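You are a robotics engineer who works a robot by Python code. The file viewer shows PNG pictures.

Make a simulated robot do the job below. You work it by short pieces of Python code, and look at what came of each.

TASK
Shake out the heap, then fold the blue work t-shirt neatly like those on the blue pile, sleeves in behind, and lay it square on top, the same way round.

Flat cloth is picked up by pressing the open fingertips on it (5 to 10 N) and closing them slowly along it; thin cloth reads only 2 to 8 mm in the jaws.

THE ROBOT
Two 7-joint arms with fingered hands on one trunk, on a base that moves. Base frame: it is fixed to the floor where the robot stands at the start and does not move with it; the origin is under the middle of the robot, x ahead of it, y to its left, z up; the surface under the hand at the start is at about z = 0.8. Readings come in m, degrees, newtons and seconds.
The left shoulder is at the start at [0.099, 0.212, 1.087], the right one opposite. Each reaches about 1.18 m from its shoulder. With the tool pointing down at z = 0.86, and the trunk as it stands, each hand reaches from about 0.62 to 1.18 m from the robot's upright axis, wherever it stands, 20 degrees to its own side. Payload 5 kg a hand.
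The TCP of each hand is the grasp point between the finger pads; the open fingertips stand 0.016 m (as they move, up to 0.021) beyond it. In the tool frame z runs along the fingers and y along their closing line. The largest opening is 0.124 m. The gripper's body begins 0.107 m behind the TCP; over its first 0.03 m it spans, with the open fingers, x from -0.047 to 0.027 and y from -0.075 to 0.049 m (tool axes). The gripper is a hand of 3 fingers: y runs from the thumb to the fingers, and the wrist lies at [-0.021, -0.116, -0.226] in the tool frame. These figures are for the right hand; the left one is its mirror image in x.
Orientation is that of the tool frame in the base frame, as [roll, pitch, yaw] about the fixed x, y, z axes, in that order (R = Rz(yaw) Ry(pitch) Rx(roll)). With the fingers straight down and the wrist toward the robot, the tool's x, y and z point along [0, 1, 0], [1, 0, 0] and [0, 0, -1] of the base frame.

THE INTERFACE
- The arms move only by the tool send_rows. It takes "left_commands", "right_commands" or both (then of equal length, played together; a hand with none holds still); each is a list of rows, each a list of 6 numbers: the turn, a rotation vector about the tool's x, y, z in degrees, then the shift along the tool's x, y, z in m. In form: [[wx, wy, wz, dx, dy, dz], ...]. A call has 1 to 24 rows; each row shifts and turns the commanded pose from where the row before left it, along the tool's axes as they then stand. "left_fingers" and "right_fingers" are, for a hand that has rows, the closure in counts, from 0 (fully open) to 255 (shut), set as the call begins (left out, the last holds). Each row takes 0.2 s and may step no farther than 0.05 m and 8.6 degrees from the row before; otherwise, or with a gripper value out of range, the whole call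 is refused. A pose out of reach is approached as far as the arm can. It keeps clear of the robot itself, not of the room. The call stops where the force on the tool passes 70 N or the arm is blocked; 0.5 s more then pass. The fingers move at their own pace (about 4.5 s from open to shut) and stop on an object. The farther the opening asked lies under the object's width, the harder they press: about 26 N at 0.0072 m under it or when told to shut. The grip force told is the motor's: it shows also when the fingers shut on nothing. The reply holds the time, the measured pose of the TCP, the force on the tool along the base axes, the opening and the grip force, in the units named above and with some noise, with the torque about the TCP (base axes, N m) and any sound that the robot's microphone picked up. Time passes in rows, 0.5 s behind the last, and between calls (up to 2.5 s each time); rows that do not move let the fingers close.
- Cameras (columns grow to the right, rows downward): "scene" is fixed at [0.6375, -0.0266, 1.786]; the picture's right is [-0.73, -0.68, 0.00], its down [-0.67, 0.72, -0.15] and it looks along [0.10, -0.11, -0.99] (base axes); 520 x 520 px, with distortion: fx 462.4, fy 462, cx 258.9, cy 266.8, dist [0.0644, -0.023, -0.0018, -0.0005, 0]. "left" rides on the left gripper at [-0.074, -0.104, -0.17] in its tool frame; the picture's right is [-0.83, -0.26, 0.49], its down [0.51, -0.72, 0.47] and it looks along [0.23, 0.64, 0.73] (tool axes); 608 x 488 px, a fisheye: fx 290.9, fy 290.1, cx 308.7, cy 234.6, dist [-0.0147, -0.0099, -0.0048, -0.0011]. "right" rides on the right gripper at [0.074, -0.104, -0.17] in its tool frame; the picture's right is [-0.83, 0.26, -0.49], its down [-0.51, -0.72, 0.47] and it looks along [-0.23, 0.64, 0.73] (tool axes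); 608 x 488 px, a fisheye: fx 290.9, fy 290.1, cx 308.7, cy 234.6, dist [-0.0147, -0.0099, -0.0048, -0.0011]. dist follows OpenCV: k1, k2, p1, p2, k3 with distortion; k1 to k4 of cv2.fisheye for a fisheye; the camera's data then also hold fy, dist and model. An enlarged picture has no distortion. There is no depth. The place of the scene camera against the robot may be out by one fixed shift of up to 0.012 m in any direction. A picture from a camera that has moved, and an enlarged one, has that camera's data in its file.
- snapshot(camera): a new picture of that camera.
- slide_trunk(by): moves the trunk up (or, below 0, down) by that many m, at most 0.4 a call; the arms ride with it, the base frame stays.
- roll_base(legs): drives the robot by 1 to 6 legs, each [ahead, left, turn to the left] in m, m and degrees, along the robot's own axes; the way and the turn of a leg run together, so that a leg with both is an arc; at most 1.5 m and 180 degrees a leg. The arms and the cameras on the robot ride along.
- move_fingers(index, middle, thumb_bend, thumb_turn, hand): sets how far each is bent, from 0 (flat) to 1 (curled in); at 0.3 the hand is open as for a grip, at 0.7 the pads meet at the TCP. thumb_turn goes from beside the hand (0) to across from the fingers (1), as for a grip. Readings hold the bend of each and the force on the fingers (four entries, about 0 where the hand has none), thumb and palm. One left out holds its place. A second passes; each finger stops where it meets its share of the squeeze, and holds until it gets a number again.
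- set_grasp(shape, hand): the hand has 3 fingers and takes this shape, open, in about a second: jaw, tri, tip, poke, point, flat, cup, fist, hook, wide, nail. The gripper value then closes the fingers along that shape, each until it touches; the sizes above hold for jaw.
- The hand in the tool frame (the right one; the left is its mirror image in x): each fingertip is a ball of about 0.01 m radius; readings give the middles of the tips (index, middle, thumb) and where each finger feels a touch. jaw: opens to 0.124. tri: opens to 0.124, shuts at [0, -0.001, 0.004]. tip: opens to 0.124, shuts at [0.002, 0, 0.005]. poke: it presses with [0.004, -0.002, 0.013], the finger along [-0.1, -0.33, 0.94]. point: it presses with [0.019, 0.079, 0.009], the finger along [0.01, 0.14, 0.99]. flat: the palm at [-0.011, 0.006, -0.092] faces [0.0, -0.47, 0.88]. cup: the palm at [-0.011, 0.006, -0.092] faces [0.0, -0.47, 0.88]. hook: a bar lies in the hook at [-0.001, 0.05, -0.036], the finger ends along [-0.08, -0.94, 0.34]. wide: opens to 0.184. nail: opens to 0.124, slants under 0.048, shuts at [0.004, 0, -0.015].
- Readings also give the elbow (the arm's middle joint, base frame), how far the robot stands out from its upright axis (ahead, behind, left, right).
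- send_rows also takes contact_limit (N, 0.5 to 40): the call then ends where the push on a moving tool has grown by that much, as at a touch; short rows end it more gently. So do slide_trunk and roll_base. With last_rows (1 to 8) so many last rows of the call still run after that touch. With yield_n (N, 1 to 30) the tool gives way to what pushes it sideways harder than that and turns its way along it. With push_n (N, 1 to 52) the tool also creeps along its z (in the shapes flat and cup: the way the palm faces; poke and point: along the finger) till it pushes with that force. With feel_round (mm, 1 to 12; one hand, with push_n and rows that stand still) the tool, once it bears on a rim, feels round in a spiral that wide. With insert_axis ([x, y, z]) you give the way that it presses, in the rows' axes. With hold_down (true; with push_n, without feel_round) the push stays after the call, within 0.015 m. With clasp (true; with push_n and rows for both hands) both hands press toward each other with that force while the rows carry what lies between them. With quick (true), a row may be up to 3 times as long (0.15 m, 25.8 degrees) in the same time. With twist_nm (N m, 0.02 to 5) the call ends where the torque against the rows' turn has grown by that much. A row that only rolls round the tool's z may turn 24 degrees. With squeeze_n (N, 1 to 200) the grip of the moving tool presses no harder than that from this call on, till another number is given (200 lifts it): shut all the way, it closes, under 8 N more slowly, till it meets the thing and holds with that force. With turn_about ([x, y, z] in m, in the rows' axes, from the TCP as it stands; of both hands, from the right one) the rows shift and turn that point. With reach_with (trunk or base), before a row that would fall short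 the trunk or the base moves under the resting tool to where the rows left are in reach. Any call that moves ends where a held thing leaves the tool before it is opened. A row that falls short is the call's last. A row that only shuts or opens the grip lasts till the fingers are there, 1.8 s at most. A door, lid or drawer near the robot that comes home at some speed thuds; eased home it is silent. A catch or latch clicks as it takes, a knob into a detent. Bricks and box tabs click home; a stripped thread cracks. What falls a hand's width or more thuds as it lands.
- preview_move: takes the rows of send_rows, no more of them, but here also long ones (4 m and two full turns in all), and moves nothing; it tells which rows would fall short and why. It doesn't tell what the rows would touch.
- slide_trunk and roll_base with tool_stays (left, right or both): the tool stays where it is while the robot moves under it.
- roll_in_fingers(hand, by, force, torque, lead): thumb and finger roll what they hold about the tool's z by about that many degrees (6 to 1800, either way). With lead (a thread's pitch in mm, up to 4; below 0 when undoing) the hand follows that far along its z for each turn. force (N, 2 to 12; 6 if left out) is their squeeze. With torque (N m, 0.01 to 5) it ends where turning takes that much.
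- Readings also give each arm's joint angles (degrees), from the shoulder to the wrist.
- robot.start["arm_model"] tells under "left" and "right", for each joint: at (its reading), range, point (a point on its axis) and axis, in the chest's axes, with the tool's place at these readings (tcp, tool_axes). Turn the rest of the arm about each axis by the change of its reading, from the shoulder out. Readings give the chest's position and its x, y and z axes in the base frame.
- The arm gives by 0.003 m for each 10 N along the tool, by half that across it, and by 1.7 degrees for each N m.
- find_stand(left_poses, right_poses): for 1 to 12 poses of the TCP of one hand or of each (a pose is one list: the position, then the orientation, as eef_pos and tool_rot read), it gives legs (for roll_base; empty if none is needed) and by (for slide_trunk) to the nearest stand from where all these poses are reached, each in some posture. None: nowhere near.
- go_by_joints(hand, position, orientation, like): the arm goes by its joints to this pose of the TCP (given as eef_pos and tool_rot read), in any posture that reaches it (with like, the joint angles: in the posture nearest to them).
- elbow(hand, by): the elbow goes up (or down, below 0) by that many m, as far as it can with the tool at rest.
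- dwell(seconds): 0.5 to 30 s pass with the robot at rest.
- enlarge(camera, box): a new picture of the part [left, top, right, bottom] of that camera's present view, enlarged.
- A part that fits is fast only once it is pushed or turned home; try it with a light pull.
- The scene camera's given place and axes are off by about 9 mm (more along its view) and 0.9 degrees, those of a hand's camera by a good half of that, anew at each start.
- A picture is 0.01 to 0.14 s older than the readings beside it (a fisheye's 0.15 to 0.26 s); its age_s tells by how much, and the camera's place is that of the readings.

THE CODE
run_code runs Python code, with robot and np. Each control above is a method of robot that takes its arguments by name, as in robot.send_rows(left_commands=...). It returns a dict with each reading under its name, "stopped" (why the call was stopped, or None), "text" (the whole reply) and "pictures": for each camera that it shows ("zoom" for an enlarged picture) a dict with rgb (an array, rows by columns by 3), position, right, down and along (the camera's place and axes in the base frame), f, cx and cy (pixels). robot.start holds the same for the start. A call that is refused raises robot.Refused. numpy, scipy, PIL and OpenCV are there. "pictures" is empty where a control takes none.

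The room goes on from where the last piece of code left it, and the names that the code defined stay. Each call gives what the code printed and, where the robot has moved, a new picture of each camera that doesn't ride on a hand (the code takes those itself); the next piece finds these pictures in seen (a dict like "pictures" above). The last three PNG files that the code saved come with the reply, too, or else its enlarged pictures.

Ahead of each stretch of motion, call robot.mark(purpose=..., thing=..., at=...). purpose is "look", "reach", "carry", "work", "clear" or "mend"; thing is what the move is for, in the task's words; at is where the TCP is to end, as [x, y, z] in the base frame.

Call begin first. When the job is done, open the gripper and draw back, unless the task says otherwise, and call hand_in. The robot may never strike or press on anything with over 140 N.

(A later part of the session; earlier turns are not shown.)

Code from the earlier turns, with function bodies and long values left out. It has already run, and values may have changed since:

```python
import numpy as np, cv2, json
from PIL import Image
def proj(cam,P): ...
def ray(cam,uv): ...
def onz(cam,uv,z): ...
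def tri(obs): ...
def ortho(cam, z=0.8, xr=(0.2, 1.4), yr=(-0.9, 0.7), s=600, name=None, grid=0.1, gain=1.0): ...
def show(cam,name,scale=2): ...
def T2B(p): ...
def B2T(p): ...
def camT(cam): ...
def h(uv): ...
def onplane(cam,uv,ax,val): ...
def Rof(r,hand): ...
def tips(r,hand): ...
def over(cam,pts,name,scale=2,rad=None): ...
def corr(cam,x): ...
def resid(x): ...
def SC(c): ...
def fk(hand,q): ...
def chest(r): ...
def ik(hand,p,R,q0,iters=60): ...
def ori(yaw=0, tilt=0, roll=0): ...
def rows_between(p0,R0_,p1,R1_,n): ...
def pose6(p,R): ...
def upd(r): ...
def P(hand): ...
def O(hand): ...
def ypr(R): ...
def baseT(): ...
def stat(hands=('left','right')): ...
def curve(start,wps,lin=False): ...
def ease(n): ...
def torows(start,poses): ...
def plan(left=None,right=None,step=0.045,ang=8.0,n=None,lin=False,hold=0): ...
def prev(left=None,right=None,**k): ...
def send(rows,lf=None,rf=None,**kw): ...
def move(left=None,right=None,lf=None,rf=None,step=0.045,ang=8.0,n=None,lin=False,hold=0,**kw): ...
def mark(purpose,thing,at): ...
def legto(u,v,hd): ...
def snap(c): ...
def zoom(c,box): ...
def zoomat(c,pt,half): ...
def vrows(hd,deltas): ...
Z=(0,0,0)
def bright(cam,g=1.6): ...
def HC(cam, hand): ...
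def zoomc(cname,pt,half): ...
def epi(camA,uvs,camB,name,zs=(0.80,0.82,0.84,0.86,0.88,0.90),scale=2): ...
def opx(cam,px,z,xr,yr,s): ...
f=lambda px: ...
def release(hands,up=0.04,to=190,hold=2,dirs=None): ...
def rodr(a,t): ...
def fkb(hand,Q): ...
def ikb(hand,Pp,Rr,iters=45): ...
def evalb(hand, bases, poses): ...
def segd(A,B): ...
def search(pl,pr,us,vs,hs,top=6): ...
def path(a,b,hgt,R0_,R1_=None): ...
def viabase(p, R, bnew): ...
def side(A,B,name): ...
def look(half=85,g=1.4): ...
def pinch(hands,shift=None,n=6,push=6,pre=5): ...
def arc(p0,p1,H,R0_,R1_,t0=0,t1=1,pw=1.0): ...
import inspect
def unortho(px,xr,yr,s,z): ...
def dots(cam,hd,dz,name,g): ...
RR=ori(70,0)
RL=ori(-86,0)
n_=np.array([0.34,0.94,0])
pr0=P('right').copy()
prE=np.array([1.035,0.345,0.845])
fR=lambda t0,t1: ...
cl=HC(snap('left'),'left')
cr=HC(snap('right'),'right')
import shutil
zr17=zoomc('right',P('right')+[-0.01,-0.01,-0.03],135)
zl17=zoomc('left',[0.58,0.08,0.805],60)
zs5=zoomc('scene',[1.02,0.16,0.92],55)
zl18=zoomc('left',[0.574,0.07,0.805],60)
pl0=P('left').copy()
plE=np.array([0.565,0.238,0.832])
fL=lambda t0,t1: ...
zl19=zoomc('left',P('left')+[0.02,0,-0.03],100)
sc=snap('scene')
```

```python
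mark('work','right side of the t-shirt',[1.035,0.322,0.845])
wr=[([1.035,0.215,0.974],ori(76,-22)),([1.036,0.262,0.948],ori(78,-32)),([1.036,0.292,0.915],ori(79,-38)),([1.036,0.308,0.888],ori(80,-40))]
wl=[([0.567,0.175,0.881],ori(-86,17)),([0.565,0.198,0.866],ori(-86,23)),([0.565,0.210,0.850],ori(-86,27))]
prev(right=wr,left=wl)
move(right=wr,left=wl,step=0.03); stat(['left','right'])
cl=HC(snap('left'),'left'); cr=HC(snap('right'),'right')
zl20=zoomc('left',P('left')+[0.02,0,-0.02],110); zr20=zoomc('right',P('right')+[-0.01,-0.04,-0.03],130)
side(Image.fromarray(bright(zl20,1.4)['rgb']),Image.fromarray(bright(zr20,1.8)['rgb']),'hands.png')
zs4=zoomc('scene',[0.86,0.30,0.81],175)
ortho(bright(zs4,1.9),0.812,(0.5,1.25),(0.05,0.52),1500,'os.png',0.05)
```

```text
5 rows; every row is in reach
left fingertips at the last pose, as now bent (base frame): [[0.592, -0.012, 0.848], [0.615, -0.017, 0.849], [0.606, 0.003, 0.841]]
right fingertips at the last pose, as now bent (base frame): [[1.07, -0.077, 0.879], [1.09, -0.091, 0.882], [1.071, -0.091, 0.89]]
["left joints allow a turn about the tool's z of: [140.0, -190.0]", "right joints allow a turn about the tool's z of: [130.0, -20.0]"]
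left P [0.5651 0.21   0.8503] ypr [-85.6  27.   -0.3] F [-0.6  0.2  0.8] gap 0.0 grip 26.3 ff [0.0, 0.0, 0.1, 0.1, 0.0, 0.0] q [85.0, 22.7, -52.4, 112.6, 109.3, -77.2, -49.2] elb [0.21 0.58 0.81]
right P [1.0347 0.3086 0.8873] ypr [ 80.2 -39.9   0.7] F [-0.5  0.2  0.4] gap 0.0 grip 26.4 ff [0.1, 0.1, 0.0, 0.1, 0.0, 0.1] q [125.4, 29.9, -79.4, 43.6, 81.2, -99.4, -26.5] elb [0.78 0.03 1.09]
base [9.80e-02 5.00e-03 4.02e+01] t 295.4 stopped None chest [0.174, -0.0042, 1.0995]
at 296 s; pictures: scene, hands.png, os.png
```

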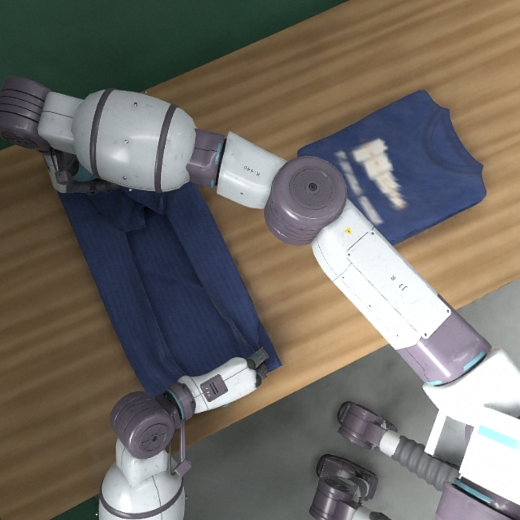

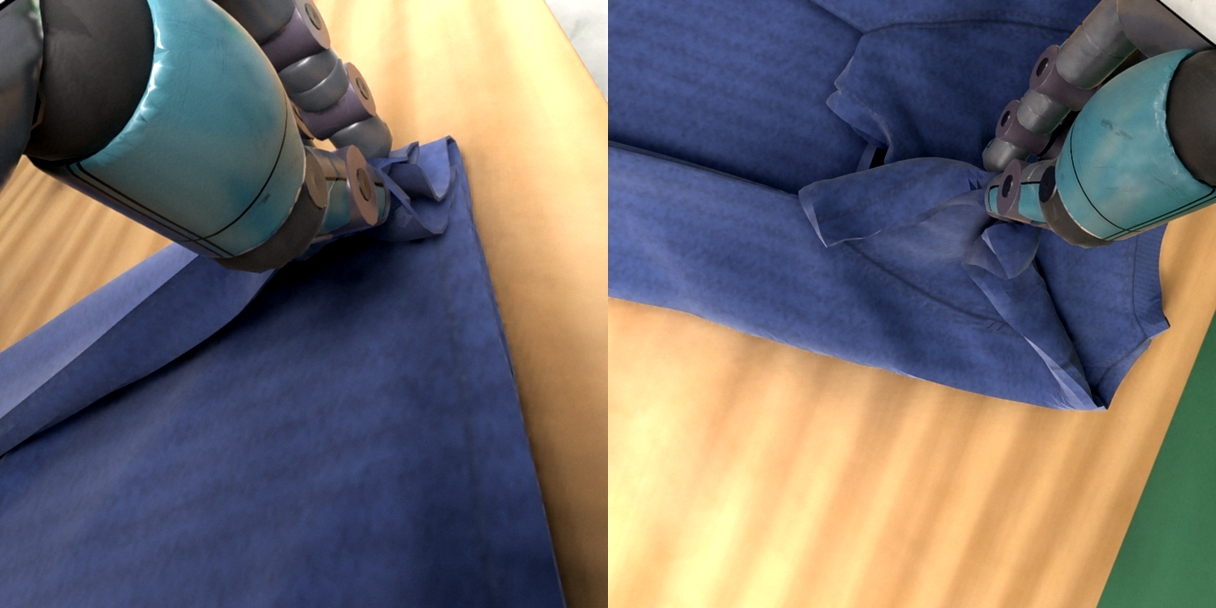

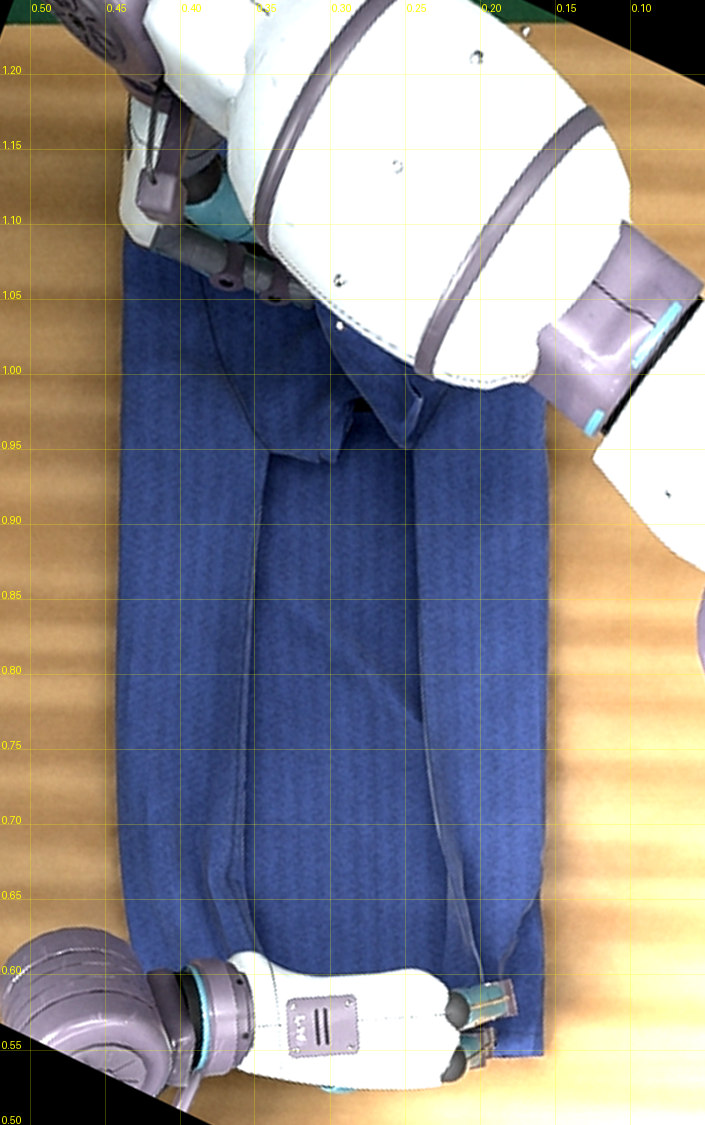

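```python
ortho(bright(cr,1.7),0.808,(0.8,1.25),(0.08,0.48),2400,'o.png',0.02)
show(bright(zr20,1.9),'zr.png',2); show(bright(zl20,1.5),'zl.png',2)
```

```text
at 296 s; pictures: o.png, zr.png, zl.png
```

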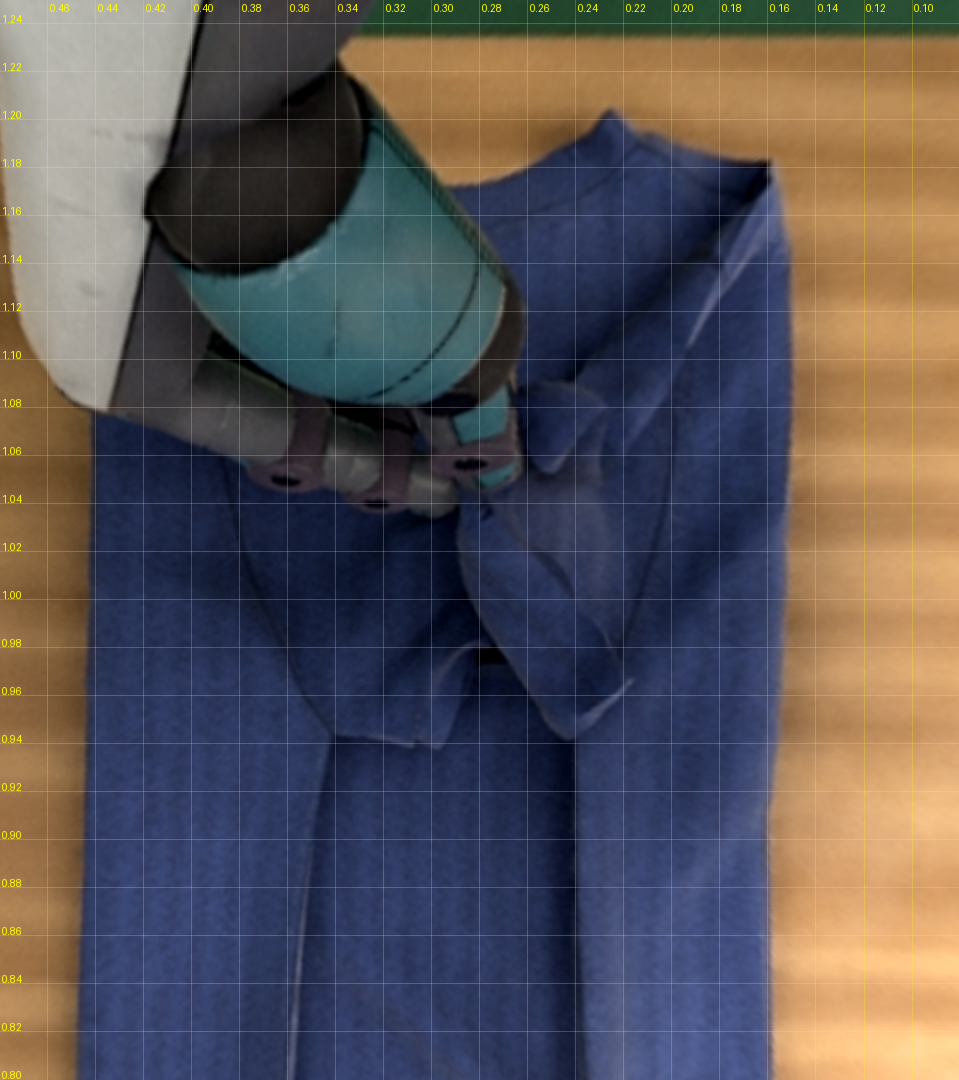

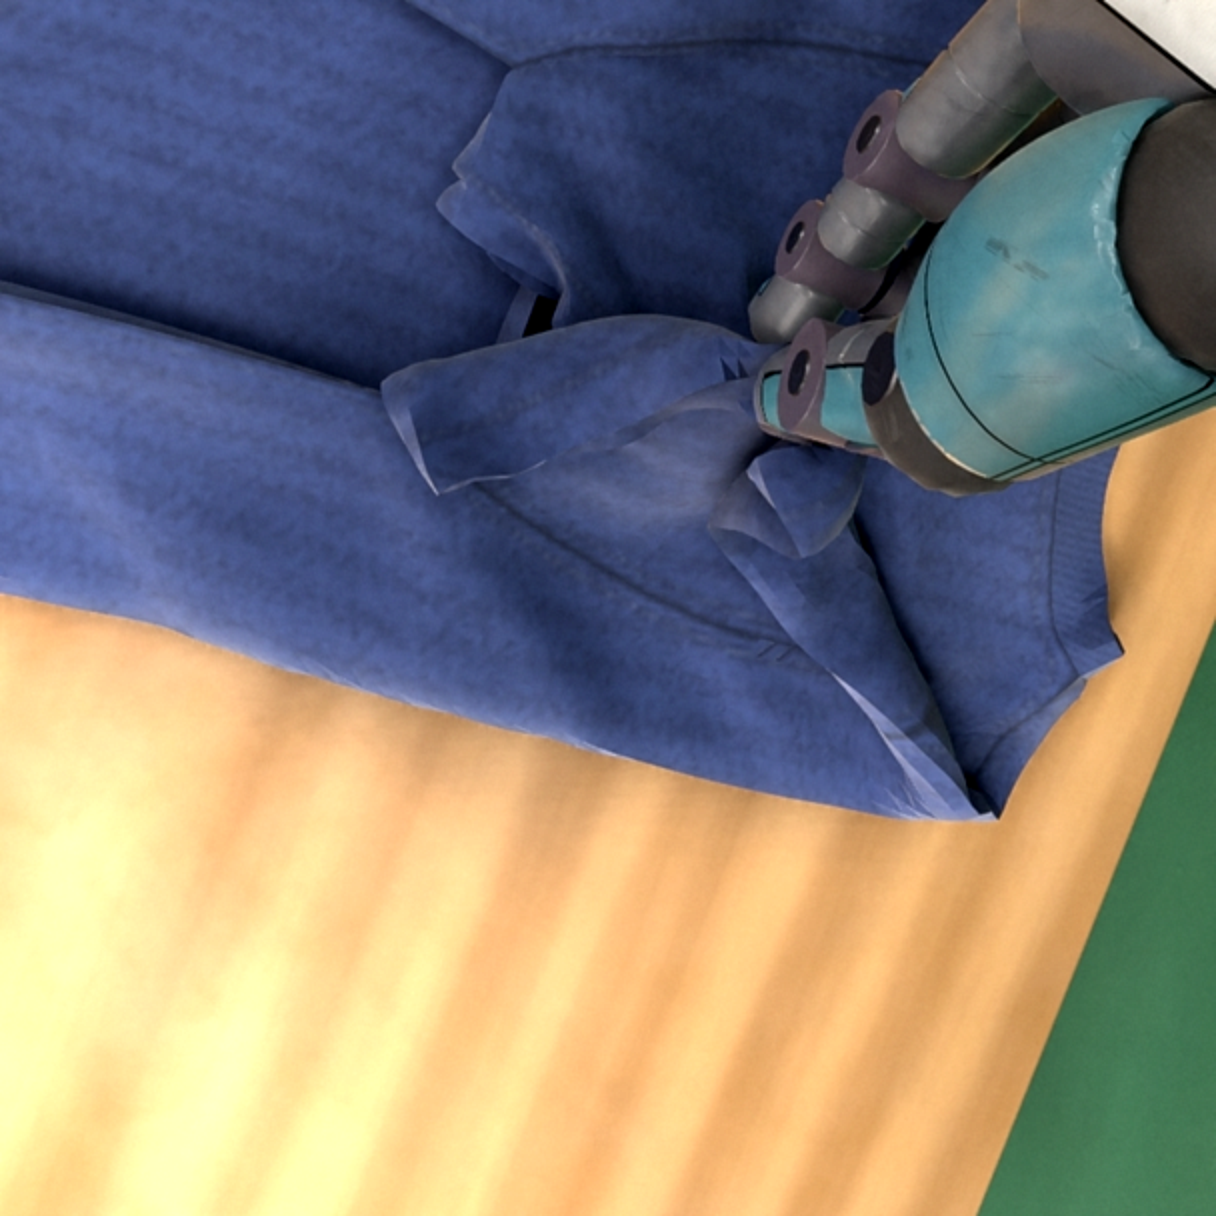

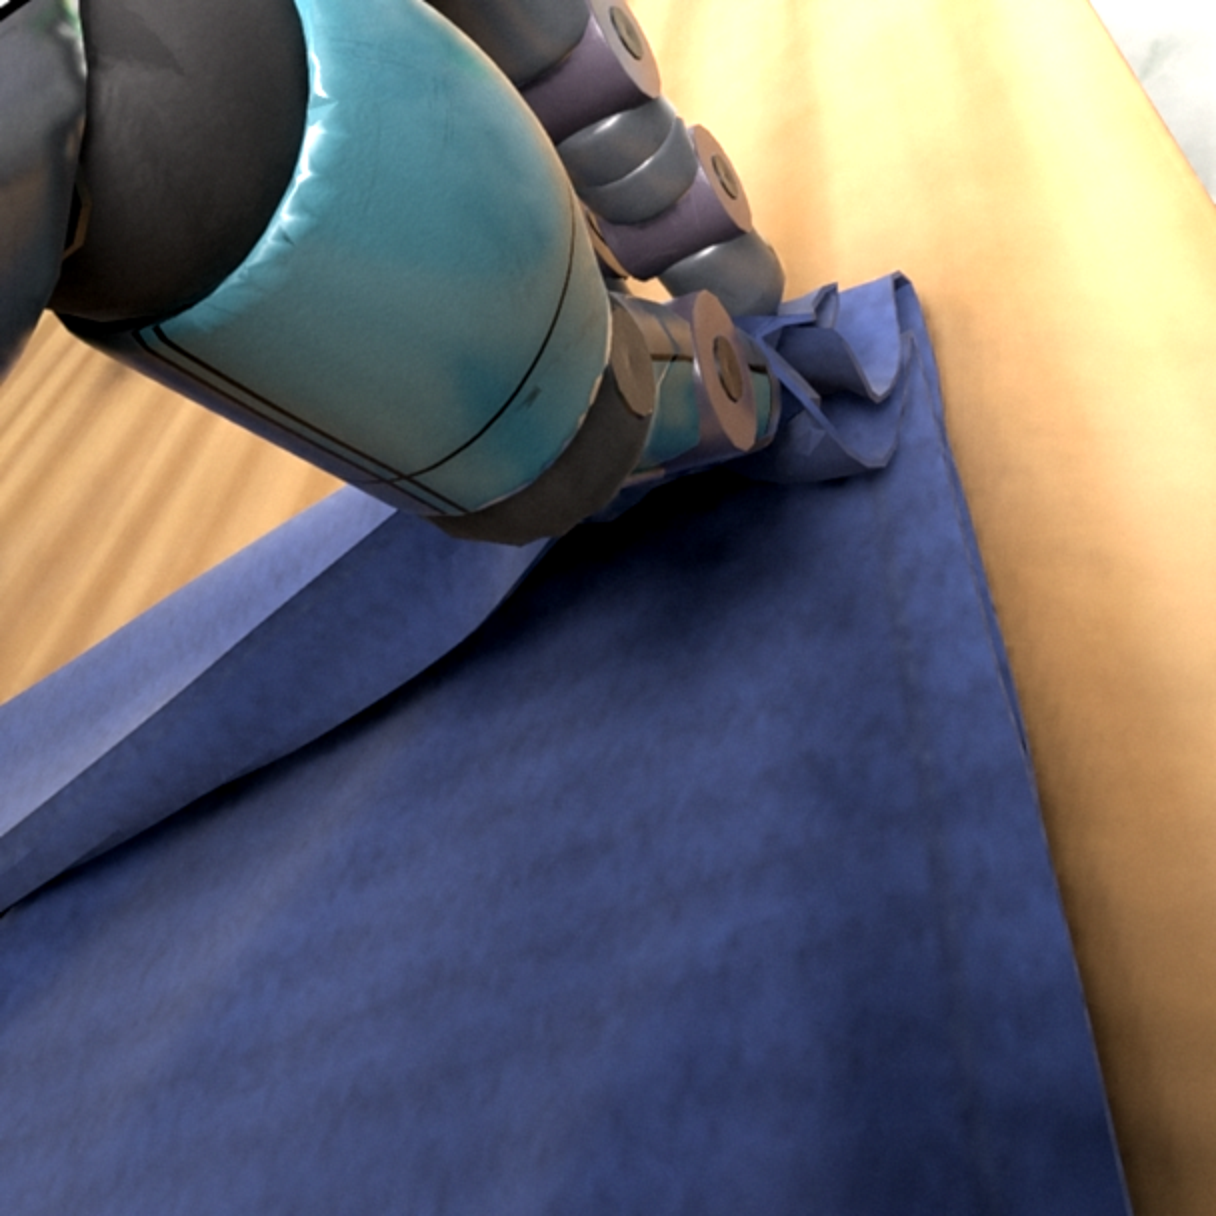

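```python
mark('work','right side of the t-shirt',[1.036,0.344,0.858])
move(right=[([1.036,0.330,0.876],ori(80,-40)),([1.036,0.343,0.860],ori(80,-40))],left=[([0.563,0.226,0.846],ori(-86,27)),([0.562,0.238,0.836],ori(-86,27))],step=0.015)
stat(['left','right'])
cl=HC(snap('left'),'left'); cr=HC(snap('right'),'right')
ortho(bright(cr,1.7),0.808,(0.8,1.25),(0.08,0.48),2000,'o.png',0.02)
zl20=zoomc('left',P('left')+[0.02,0,-0.02],110); zr20=zoomc('right',P('right')+[-0.01,-0.05,-0.02],130)
side(Image.fromarray(bright(zl20,1.4)['rgb']),Image.fromarray(bright(zr20,1.8)['rgb']),'hands.png')
zs4=zoomc('scene',[0.86,0.30,0.81],175)
ortho(bright(zs4,1.9),0.812,(0.5,1.25),(0.05,0.52),1500,'os.png',0.05)
```

```text
["left joints allow a turn about the tool's z of: [140.0, -190.0]", "right joints allow a turn about the tool's z of: [130.0, -10.0]"]
left P [0.5612 0.2379 0.8363] ypr [-86.4  27.1   0.2] F [-0.5  0.   1.4] gap 0.0 grip 25.6 ff [0.0, 0.0, 0.0, 0.0, 0.0, 0.1] q [83.7, 24.7, -51.1, 111.1, 110.9, -79.2, -53.3] elb [0.19 0.59 0.8 ]
right P [1.0363 0.343  0.8605] ypr [ 80.  -40.   -0.5] F [-0.2 -0.1  0.2] gap 0.0 grip 25.9 ff [0.0, 0.0, 0.0, 0.0, 0.0, 0.0] q [124.3, 24.4, -79.6, 36.2, 79.4, -96.8, -28.9] elb [0.76 0.07 1.08]
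base [9.80e-02 5.00e-03 4.02e+01] t 297.0 stopped None chest [0.1739, -0.0043, 1.0995]
at 297 s; pictures: scene, o.png, hands.png, os.png
```

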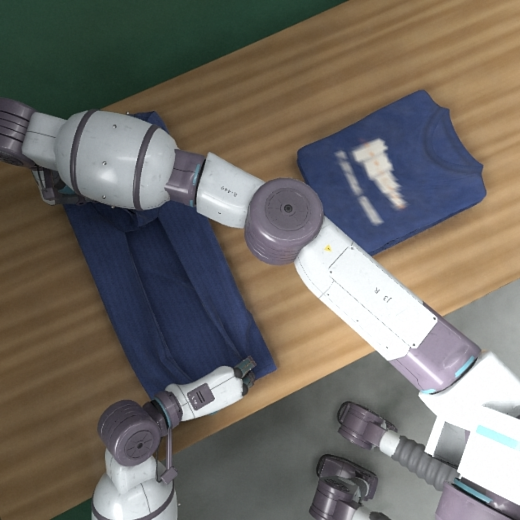

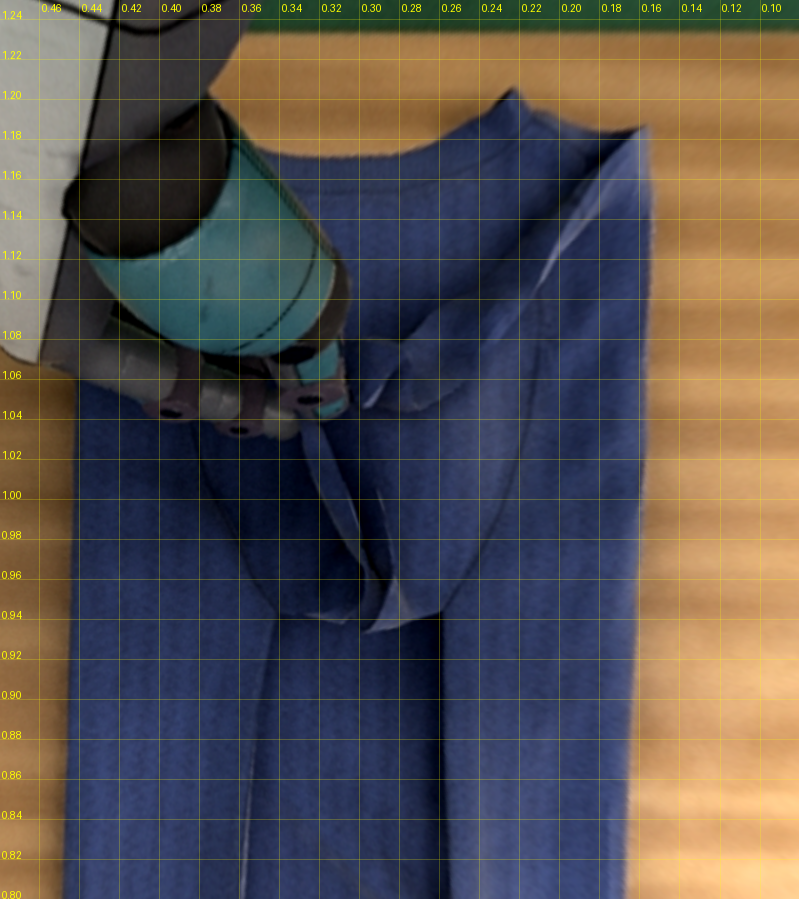

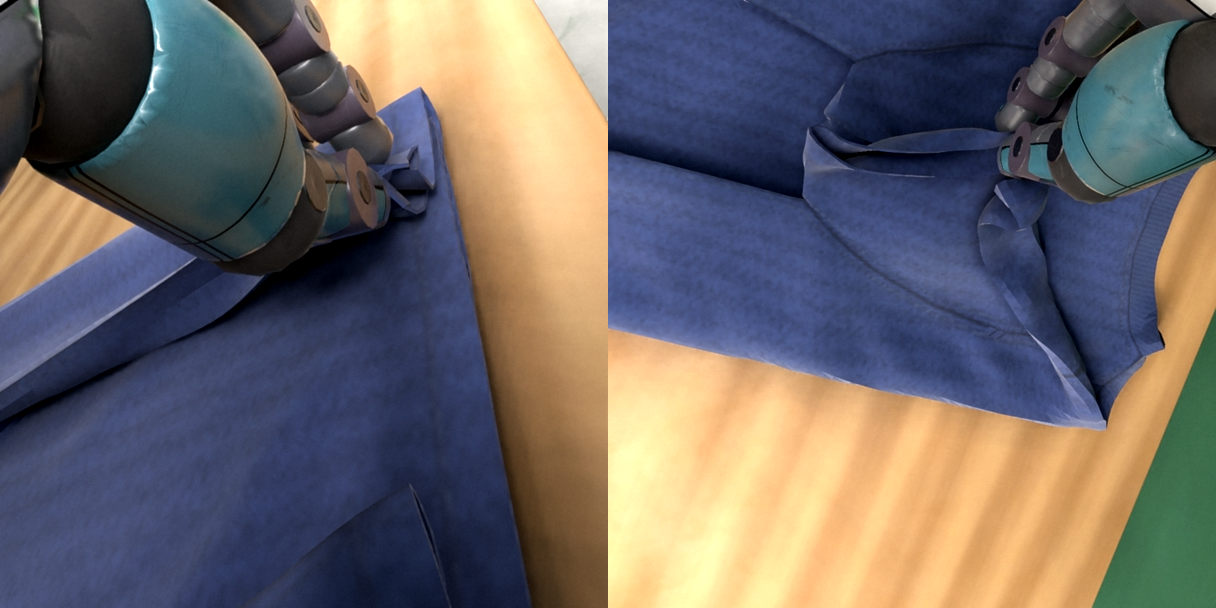

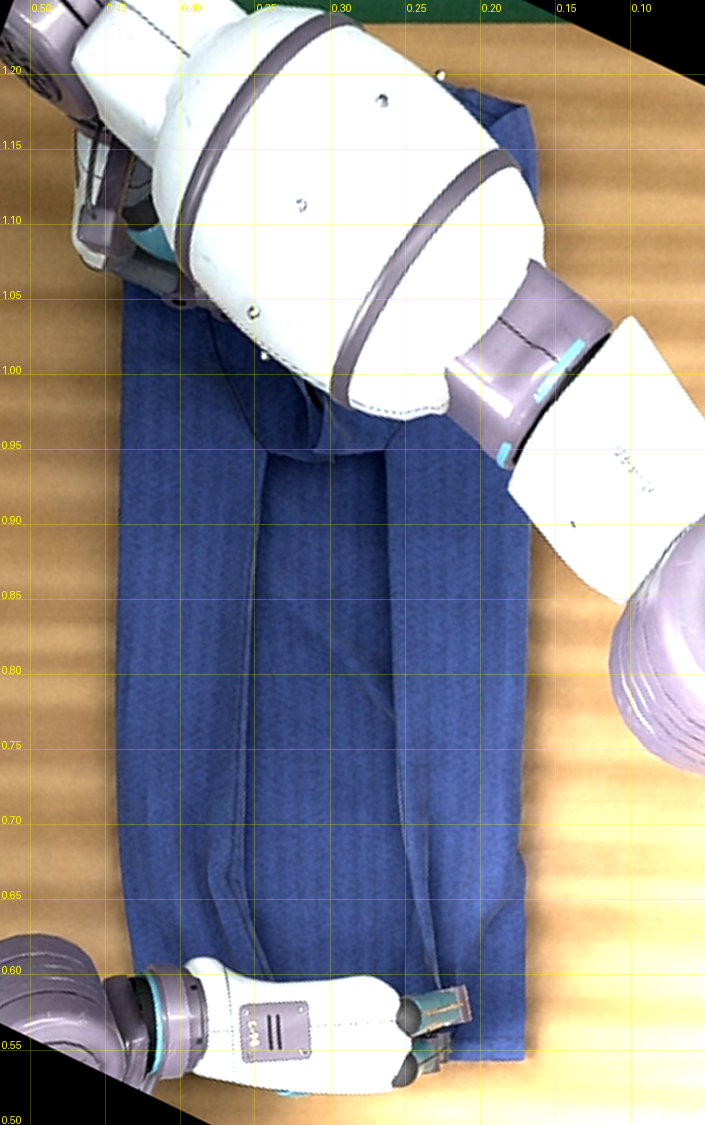

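```python
wr2=[([1.037,0.346,0.857],ori(78,-31)),([1.040,0.358,0.853],ori(75,-17)),([1.045,0.383,0.851],ori(72,-6)),([1.048,0.408,0.853],ori(70,0)),([1.045,0.425,0.90],ori(66,2))]
wl2=[([0.562,0.244,0.834],ori(-85,19)),([0.563,0.256,0.831],ori(-84,7)),([0.564,0.278,0.830],ori(-83,-5)),([0.564,0.302,0.831],ori(-82,-9)),([0.564,0.325,0.875],ori(-76,-5))]
prev(left=wl2,right=wr2,step=0.02)
mark('clear','right side of the t-shirt',[1.045,0.425,0.90])
rows,_=plan(wl2,wr2,0.022,8.0)
rows={k:[[0.]*6]*2+v for k,v in rows.items()}
send(rows,lf=205,rf=205); stat(['left','right'])
cl=HC(snap('left'),'left'); cr=HC(snap('right'),'right')
zl21=zoomc('left',[0.62,0.24,0.81],105); 
side(Image.fromarray(bright(cl,1.4)['rgb']),Image.fromarray(bright(cr,1.7)['rgb']),'hands.png')
zs4=zoomc('scene',[0.86,0.30,0.81],175)
ortho(bright(zs4,1.9),0.812,(0.5,1.25),(0.05,0.52),1500,'os.png',0.05)
ortho(bright(cr,1.7),0.815,(0.8,1.25),(0.08,0.48),2000,'o.png',0.02)
```

```text
15 rows; every row is in reach
left fingertips at the last pose, as now bent (base frame): [[0.634, 0.096, 0.868], [0.659, 0.098, 0.871], [0.644, 0.112, 0.872]]
right fingertips at the last pose, as now bent (base frame): [[1.127, 0.033, 0.895], [1.142, 0.014, 0.895], [1.121, 0.016, 0.895]]
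["left joints allow a turn about the tool's z of: [150.0, -180.0]", "right joints allow a turn about the tool's z of: [140.0, -60.0]"]
left P [0.5644 0.3248 0.875 ] ypr [-76.   -5.3  -0.2] F [0. 0. 0.] gap 0.0224 grip 0.1 ff [0.0, 0.0, 0.0, 0.1, 0.1, 0.0] q [101.5, 27.3, -58.3, 114.6, 96.0, -90.3, -33.6] elb [0.23 0.64 0.92]
right P [1.0458 0.4251 0.8993] ypr [66.   1.7  0.2] F [-0.2 -0.3  0.2] gap 0.0257 grip 0.1 ff [0.1, 0.0, 0.1, 0.1, 0.1, 0.0] q [116.5, 40.9, -67.4, 66.7, 78.8, -63.3, -3.0] elb [ 0.79 -0.07  1.04]
base [9.80e-02 5.00e-03 4.02e+01] t 301.7 stopped None chest [0.1738, -0.0045, 1.0999]
at 302 s; pictures: scene, hands.png, os.png, o.png
```

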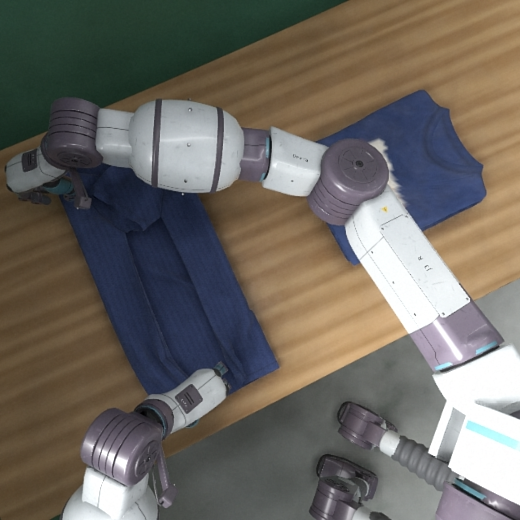

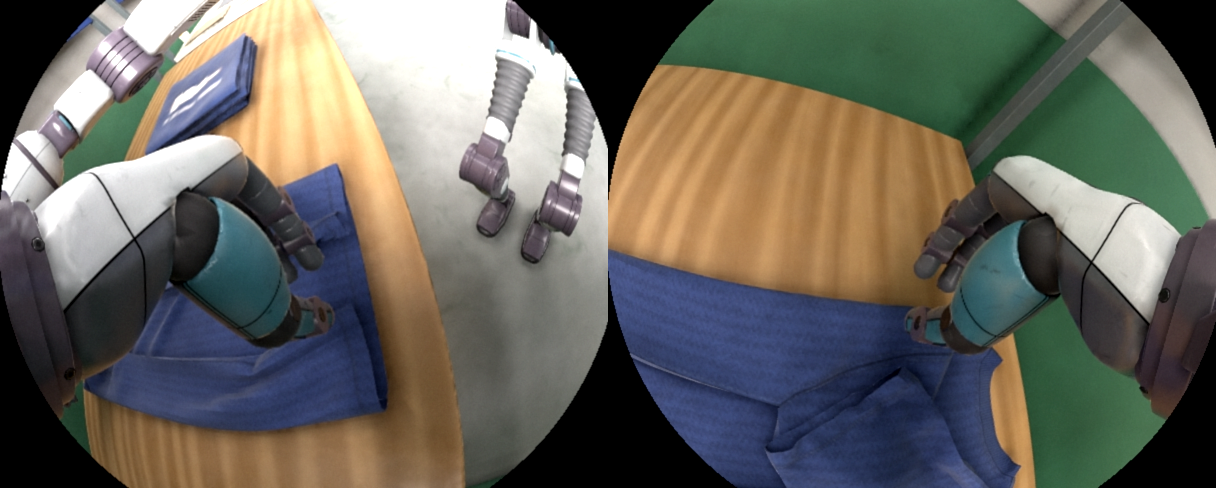

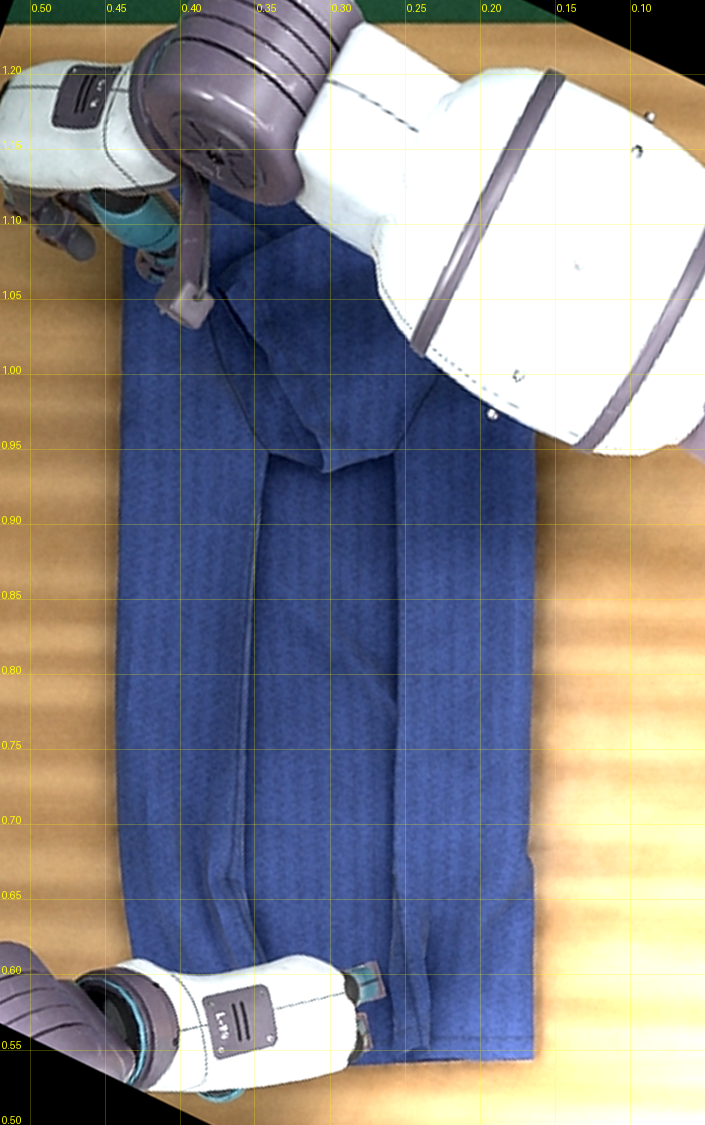

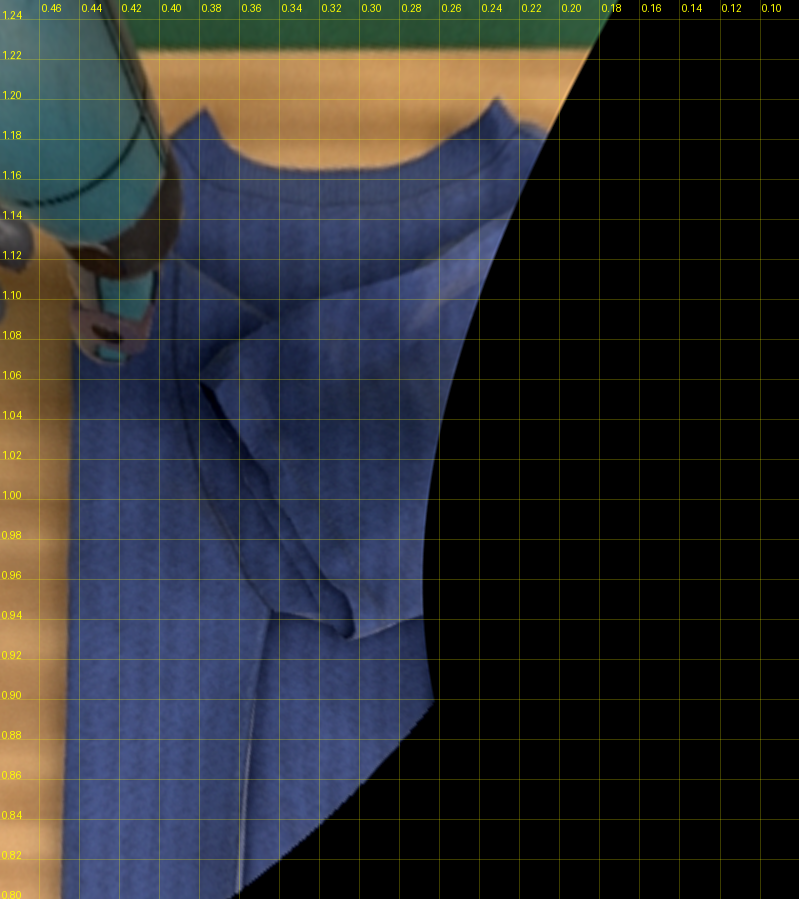

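```python
import time; t0=time.time()
for yl,yr in [(0,0),(-15,15),(0,20)]:
    pl=[((0.565,0.405,0.816),ori(yl,0)),((0.85,0.41,1.08),ori(yl,-10)),((1.135,0.41,0.85),ori(yl,-15)),((1.15,0.415,0.82),ori(yl,0))]
    pr=[((0.565,0.195,0.822),ori(yr,0)),((0.85,0.195,1.08),ori(yr,-10)),((1.135,0.195,0.85),ori(yr,-15)),((1.15,0.19,0.825),ori(yr,0))]
    print(yl,yr); search(pl,pr,np.arange(-0.02,0.2,0.04),np.arange(-0.05,0.21,0.05),[-10,0,10,20,30,40],top=4)
print(time.time()-t0)
```

```text
0 0
[ -0.02  -0.05 -10.  ] score -1 L [12. 21. -1. -1.] R [16.  1. -1. -1.] armdist 0.21 wall 0.60 elbz 1.04
[-0.02 -0.05  0.  ] score -1 L [14. 23. -1. -1.] R [18. 17. -1. -1.] armdist 0.21 wall 0.64 elbz 1.03
[-0.02 -0.05 10.  ] score -1 L [18. 25. -1. -1.] R [16. 20. -1. -1.] armdist 0.21 wall 0.65 elbz 1.02
[-0.02 -0.05 20.  ] score -1 L [22. 27. -1. -1.] R [14. 18. -1. -1.] armdist 0.21 wall 0.64 elbz 0.97
-15 15
[ 0.18 -0.05 20.  ] score 3 L [ 3. 25.  4. 38.] R [ 3. 18. 31. 39.] armdist 0.21 wall 0.64 elbz 0.97
[ -0.02  -0.05 -10.  ] score -1 L [16. 22. -1. -1.] R [20.  3. -1. -1.] armdist 0.21 wall 0.60 elbz 1.03
[-0.02 -0.05 10.  ] score -1 L [21. 26. -1. -1.] R [21. 23. -1. -1.] armdist 0.21 wall 0.65 elbz 1.02
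[-0.02 -0.05  0.  ] score -1 L [18. 24. -1. -1.] R [23. 19. -1. -1.] armdist 0.21 wall 0.64 elbz 1.02
0 20
[ -0.02  -0.05 -10.  ] score -1 L [12. 21. -1. -1.] R [21.  3. -1. -1.] armdist 0.21 wall 0.60 elbz 1.03
[-0.02 -0.05  0.  ] score -1 L [14. 23. -1. -1.] R [25. 19. -1. -1.] armdist 0.21 wall 0.64 elbz 1.02
[-0.02 -0.05 10.  ] score -1 L [18. 25. -1. -1.] R [23. 25. -1. -1.] armdist 0.21 wall 0.65 elbz 1.02
[-0.02 -0.05 20.  ] score -1 L [22. 27. -1. -1.] R [17. 22. -1. -1.] armdist 0.21 wall 0.64 elbz 0.97
3.077183961868286
at 302 s; pictures: none, as the robot has not moved
```

```python
def search2(pl,pr,us,vs,hs,top=5,dmin=0.17,w=0.0,ref=None):
    bases=np.array([(u,v,hh) for u in us for v in vs for hh in hs])
    ml,ptl,ql=evalb('left',bases,pl); mr,ptr,qr=evalb('right',bases,pr)
    def chain(pt,ps): return np.concatenate([pt[:,:,[1,3,5]],np.broadcast_to(np.array([p for p,R in ps])[None,:,None],pt[:,:,:1].shape)],2)
    d=segd(chain(ptl,pl),chain(ptr,pr)).min(1); wall=ptl[:,:,3,1].max(1); ez=np.minimum(ptl[:,:,3,2].min(1),ptr[:,:,3,2].min(1))
    sc=np.minimum(ml.min(1),mr.min(1)); sc=np.where((d>dmin)&(wall<0.8),sc,-2).astype(float)
    s2=np.minimum(sc,25)
    if ref is not None: s2=s2-w*(np.linalg.norm(bases[:,:2]-ref[:2],axis=1)+np.abs(bases[:,2]-ref[2])/200)
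    for i in np.argsort(-s2)[:top]: print(bases[i].round(2),'score %.0f'%sc[i],'L',ml[i].round(0),'R',mr[i].round(0),'armdist %.2f wall %.2f elbz %.2f'%(d[i],wall[i],ez[i]))
b0=np.array(baseT())
for yl,yr in [(0,0),(-15,15)]:
    pl=[((0.565,0.405,0.816),ori(yl,0)),((0.62,0.405,0.97),ori(yl,-5)),((0.76,0.41,1.07),ori(yl,-10))]
    pr=[((0.565,0.195,0.822),ori(yr,0)),((0.62,0.195,0.97),ori(yr,-5)),((0.76,0.195,1.07),ori(yr,-10))]
    print('A',yl,yr); search2(pl,pr,np.arange(-0.14,0.15,0.04),np.arange(-0.05,0.21,0.05),[0,10,20,30,40],w=20,ref=b0)
    pl=[((0.95,0.41,1.07),ori(yl,-10)),((1.135,0.41,0.85),ori(yl,-20)),((1.15,0.415,0.82),ori(yl,0)),((0.9,0.415,1.2),ori(yl,20))]
    pr=[((0.95,0.195,1.07),ori(yr,-10)),((1.135,0.195,0.85),ori(yr,-20)),((1.15,0.19,0.825),ori(yr,0)),((0.9,0.19,1.2),ori(yr,20))]
    print('B',yl,yr); search2(pl,pr,np.arange(0.1,0.29,0.03),np.arange(-0.05,0.26,0.05),[0,10,20,30],w=20,ref=b0)
```

```text
A 0 0
[-0.14  0.05  0.  ] score 22 L [23. 30. 24.] R [22. 23. 23.] armdist 0.21 wall 0.71 elbz 1.00
[-0.14  0.    0.  ] score 21 L [26. 31. 24.] R [22. 23. 21.] armdist 0.21 wall 0.67 elbz 1.02
[-0.1  0.   0. ] score 20 L [21. 31. 23.] R [20. 22. 22.] armdist 0.21 wall 0.68 elbz 1.04
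[-0.14  0.1   0.  ] score 21 L [21. 29. 24.] R [22. 23. 23.] armdist 0.21 wall 0.74 elbz 0.99
[-0.14  0.1  10.  ] score 20 L [27. 30. 26.] R [20. 21. 21.] armdist 0.21 wall 0.73 elbz 0.97
B 0 0
[0.1  0.25 0.  ] score 21 L [22. 30. 46. 24.] R [22. 22. 38. 21.] armdist 0.21 wall 0.78 elbz 0.98
[0.13 0.15 0.  ] score 18 L [22. 32. 47. 27.] R [21. 22. 33. 18.] armdist 0.21 wall 0.74 elbz 0.97
[0.13 0.25 0.  ] score 20 L [21. 31. 44. 23.] R [21. 31. 42. 20.] armdist 0.21 wall 0.79 elbz 0.97
[0.13 0.2  0.  ] score 19 L [22. 32. 46. 25.] R [21. 28. 38. 19.] armdist 0.21 wall 0.77 elbz 0.97
[0.16 0.1  0.  ] score 16 L [21. 31. 47. 28.] R [21. 22. 31. 16.] armdist 0.21 wall 0.72 elbz 0.97
A -15 15
[-0.14 -0.05 10.  ] score 25 L [37. 35. 27.] R [26. 26. 25.] armdist 0.21 wall 0.62 elbz 0.98
[-0.1  -0.05 10.  ] score 24 L [32. 35. 26.] R [24. 25. 24.] armdist 0.21 wall 0.63 elbz 0.99
[-0.1  0.  10. ] score 23 L [28. 34. 26.] R [24. 25. 23.] armdist 0.21 wall 0.68 elbz 0.98
[-0.14  0.   10.  ] score 24 L [34. 35. 27.] R [26. 26. 24.] armdist 0.21 wall 0.66 elbz 0.97
[-0.14  0.05 10.  ] score 24 L [31. 34. 27.] R [27. 26. 24.] armdist 0.21 wall 0.70 elbz 0.96
B -15 15
[0.16 0.15 0.  ] score 24 L [24. 32. 49. 30.] R [24. 28. 38. 25.] armdist 0.21 wall 0.76 elbz 0.97
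[0.19 0.1  0.  ] score 23 L [23. 32. 49. 28.] R [24. 27. 36. 23.] armdist 0.21 wall 0.74 elbz 0.96
[0.13 0.2  0.  ] score 24 L [24. 33. 50. 32.] R [24. 27. 39. 27.] armdist 0.21 wall 0.78 elbz 0.97
[ 0.16  0.05 10.  ] score 21 L [26. 30. 49. 38.] R [22. 31. 43. 21.] armdist 0.21 wall 0.69 elbz 0.98
[ 0.16  0.   10.  ] score 20 L [26. 22. 50. 39.] R [22. 27. 37. 20.] armdist 0.21 wall 0.65 elbz 0.98
at 302 s; pictures: none, as the robot has not moved
```

```python
for yl,yr,tl in [(90,90,45),(75,90,45),(70,90,30),(60,80,40)]:
    pl=[((0.70,-0.06,1.2),ori(yl,15)),((0.70,-0.27,1.08),ori(yl,tl*0.8)),((0.70,-0.36,0.89),ori(yl,tl)),((0.70,-0.43,0.89),ori(yl,0))]
    pr=[((0.922,-0.06,1.2),ori(yr,15)),((0.922,-0.27,1.08),ori(yr,tl*0.8)),((0.922,-0.36,0.89),ori(yr,tl)),((0.922,-0.43,0.89),ori(yr,0))]
    print('C',yl,yr,tl); search2(pl,pr,np.arange(0.0,0.29,0.07),np.arange(-1.2,-0.39,0.1),[20,35,50,65,80],w=12,ref=np.array([0.2,0.1,15]))
```

```text
C 90 90 45
[ 0.21 -0.4  20.  ] score -1 L [-1. -1. -1. -1.] R [37. 33. 33. 31.] armdist 0.19 wall 0.14 elbz 0.66
[ 0.14 -0.4  20.  ] score -1 L [-1. -1. -1. -1.] R [36. 45. 44. 39.] armdist 0.19 wall 0.11 elbz 0.68
[ 0.28 -0.4  20.  ] score -1 L [-1. -1. -1. -1.] R [38. 23. 22. 20.] armdist 0.20 wall 0.17 elbz 0.65
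[ 0.07 -0.4  20.  ] score -1 L [-1. -1. -1.  7.] R [34. 45. 46. 36.] armdist 0.18 wall 0.07 elbz 0.70
[ 0.21 -0.4  35.  ] score -1 L [-1. -1. -1. -1.] R [36. 27. -1. 25.] armdist 0.22 wall 0.11 elbz 0.66
C 75 90 45
[ 0.28 -0.9  80.  ] score 10 L [18. 10. 12. 16.] R [37. 31. 22. 25.] armdist 0.22 wall -0.31 elbz 0.72
[ 0.21 -0.4  20.  ] score -1 L [-1. -1. -1.  1.] R [37. 33. 33. 31.] armdist 0.18 wall 0.17 elbz 0.66
[ 0.14 -0.4  20.  ] score -1 L [-1. -1. -1.  8.] R [36. 45. 44. 39.] armdist 0.20 wall 0.14 elbz 0.68
[ 0.28 -1.   80.  ] score 10 L [10. 19. 19. 21.] R [38. 41. 31. 34.] armdist 0.22 wall -0.40 elbz 0.78
[ 0.07 -0.4  20.  ] score -1 L [-1. -1. -1. 11.] R [34. 45. 46. 36.] armdist 0.18 wall 0.11 elbz 0.70
C 70 90 30
[ 0.28 -1.   80.  ] score 11 L [11. 25. 18. 22.] R [38. 47. 32. 34.] armdist 0.22 wall -0.40 elbz 0.90
[ 0.21 -0.9  80.  ] score 9 L [ 9. 16.  9. 10.] R [37. 44. 32. 34.] armdist 0.22 wall -0.33 elbz 0.92
[ 0.21 -0.4  20.  ] score -1 L [-1. -1. -1.  3.] R [37. 35. 31. 31.] armdist 0.18 wall 0.18 elbz 0.90
[ 0.14 -0.4  20.  ] score -1 L [-1. -1. -1. 12.] R [36. 43. 43. 39.] armdist 0.17 wall 0.15 elbz 0.88
[ 0.  -0.4 20. ] score -1 L [ 1.  1. -1. 10.] R [31. 36. 41. 32.] armdist 0.19 wall 0.10 elbz 0.89
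C 60 80 40
[ 0.14 -0.9  65.  ] score 20 L [23. 21. 20. 22.] R [26. 51. 39. 45.] armdist 0.22 wall -0.28 elbz 0.82
[ 0.28 -1.   65.  ] score 20 L [36. 26. 24. 24.] R [20. 46. 31. 38.] armdist 0.22 wall -0.34 elbz 0.81
[ 0.21 -0.9  65.  ] score 18 L [31. 18. 19. 22.] R [39. 41. 30. 35.] armdist 0.22 wall -0.26 elbz 0.78
[ 0.28 -0.9  65.  ] score 17 L [29. 17. 17. 21.] R [40. 33. 21. 27.] armdist 0.22 wall -0.25 elbz 0.75
[ 0.28 -0.9  80.  ] score 17 L [21. 24. 22. 20.] R [36. 27. 17. 22.] armdist 0.22 wall -0.29 elbz 0.79
at 302 s; pictures: none, as the robot has not moved
```

```python
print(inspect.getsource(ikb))
z1=HC(zoom('left',[120,0,320,130]),'left'); show(z1,'z1.png',2)
show(cl,'l.png',2)
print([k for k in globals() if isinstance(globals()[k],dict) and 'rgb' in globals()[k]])
```

```text
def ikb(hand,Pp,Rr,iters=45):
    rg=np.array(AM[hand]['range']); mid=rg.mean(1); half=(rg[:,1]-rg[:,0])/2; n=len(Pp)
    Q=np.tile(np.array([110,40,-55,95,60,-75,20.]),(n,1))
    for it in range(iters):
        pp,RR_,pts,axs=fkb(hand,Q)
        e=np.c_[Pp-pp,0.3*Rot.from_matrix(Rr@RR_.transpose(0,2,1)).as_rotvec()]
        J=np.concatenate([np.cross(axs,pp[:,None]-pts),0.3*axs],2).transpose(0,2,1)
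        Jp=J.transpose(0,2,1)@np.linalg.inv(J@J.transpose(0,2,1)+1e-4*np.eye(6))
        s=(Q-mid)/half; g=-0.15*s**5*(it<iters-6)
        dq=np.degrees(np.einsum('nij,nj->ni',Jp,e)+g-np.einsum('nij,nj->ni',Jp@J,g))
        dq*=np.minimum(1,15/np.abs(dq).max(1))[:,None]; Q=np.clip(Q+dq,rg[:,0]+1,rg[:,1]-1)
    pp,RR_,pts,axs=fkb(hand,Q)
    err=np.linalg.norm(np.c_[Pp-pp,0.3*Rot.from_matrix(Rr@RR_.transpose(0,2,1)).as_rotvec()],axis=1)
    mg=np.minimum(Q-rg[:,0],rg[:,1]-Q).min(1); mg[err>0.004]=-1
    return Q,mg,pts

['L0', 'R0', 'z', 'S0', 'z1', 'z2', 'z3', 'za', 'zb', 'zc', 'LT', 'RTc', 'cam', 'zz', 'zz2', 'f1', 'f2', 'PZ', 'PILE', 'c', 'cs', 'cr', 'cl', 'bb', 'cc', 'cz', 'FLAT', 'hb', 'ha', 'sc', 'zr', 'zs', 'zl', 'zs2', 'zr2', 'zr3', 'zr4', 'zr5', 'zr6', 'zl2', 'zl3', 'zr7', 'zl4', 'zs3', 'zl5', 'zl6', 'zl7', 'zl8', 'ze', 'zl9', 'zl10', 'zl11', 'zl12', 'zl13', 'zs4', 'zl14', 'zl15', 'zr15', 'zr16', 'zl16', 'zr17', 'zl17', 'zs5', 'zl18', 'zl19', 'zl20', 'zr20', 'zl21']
at 302 s; pictures: z1.png, l.png
```

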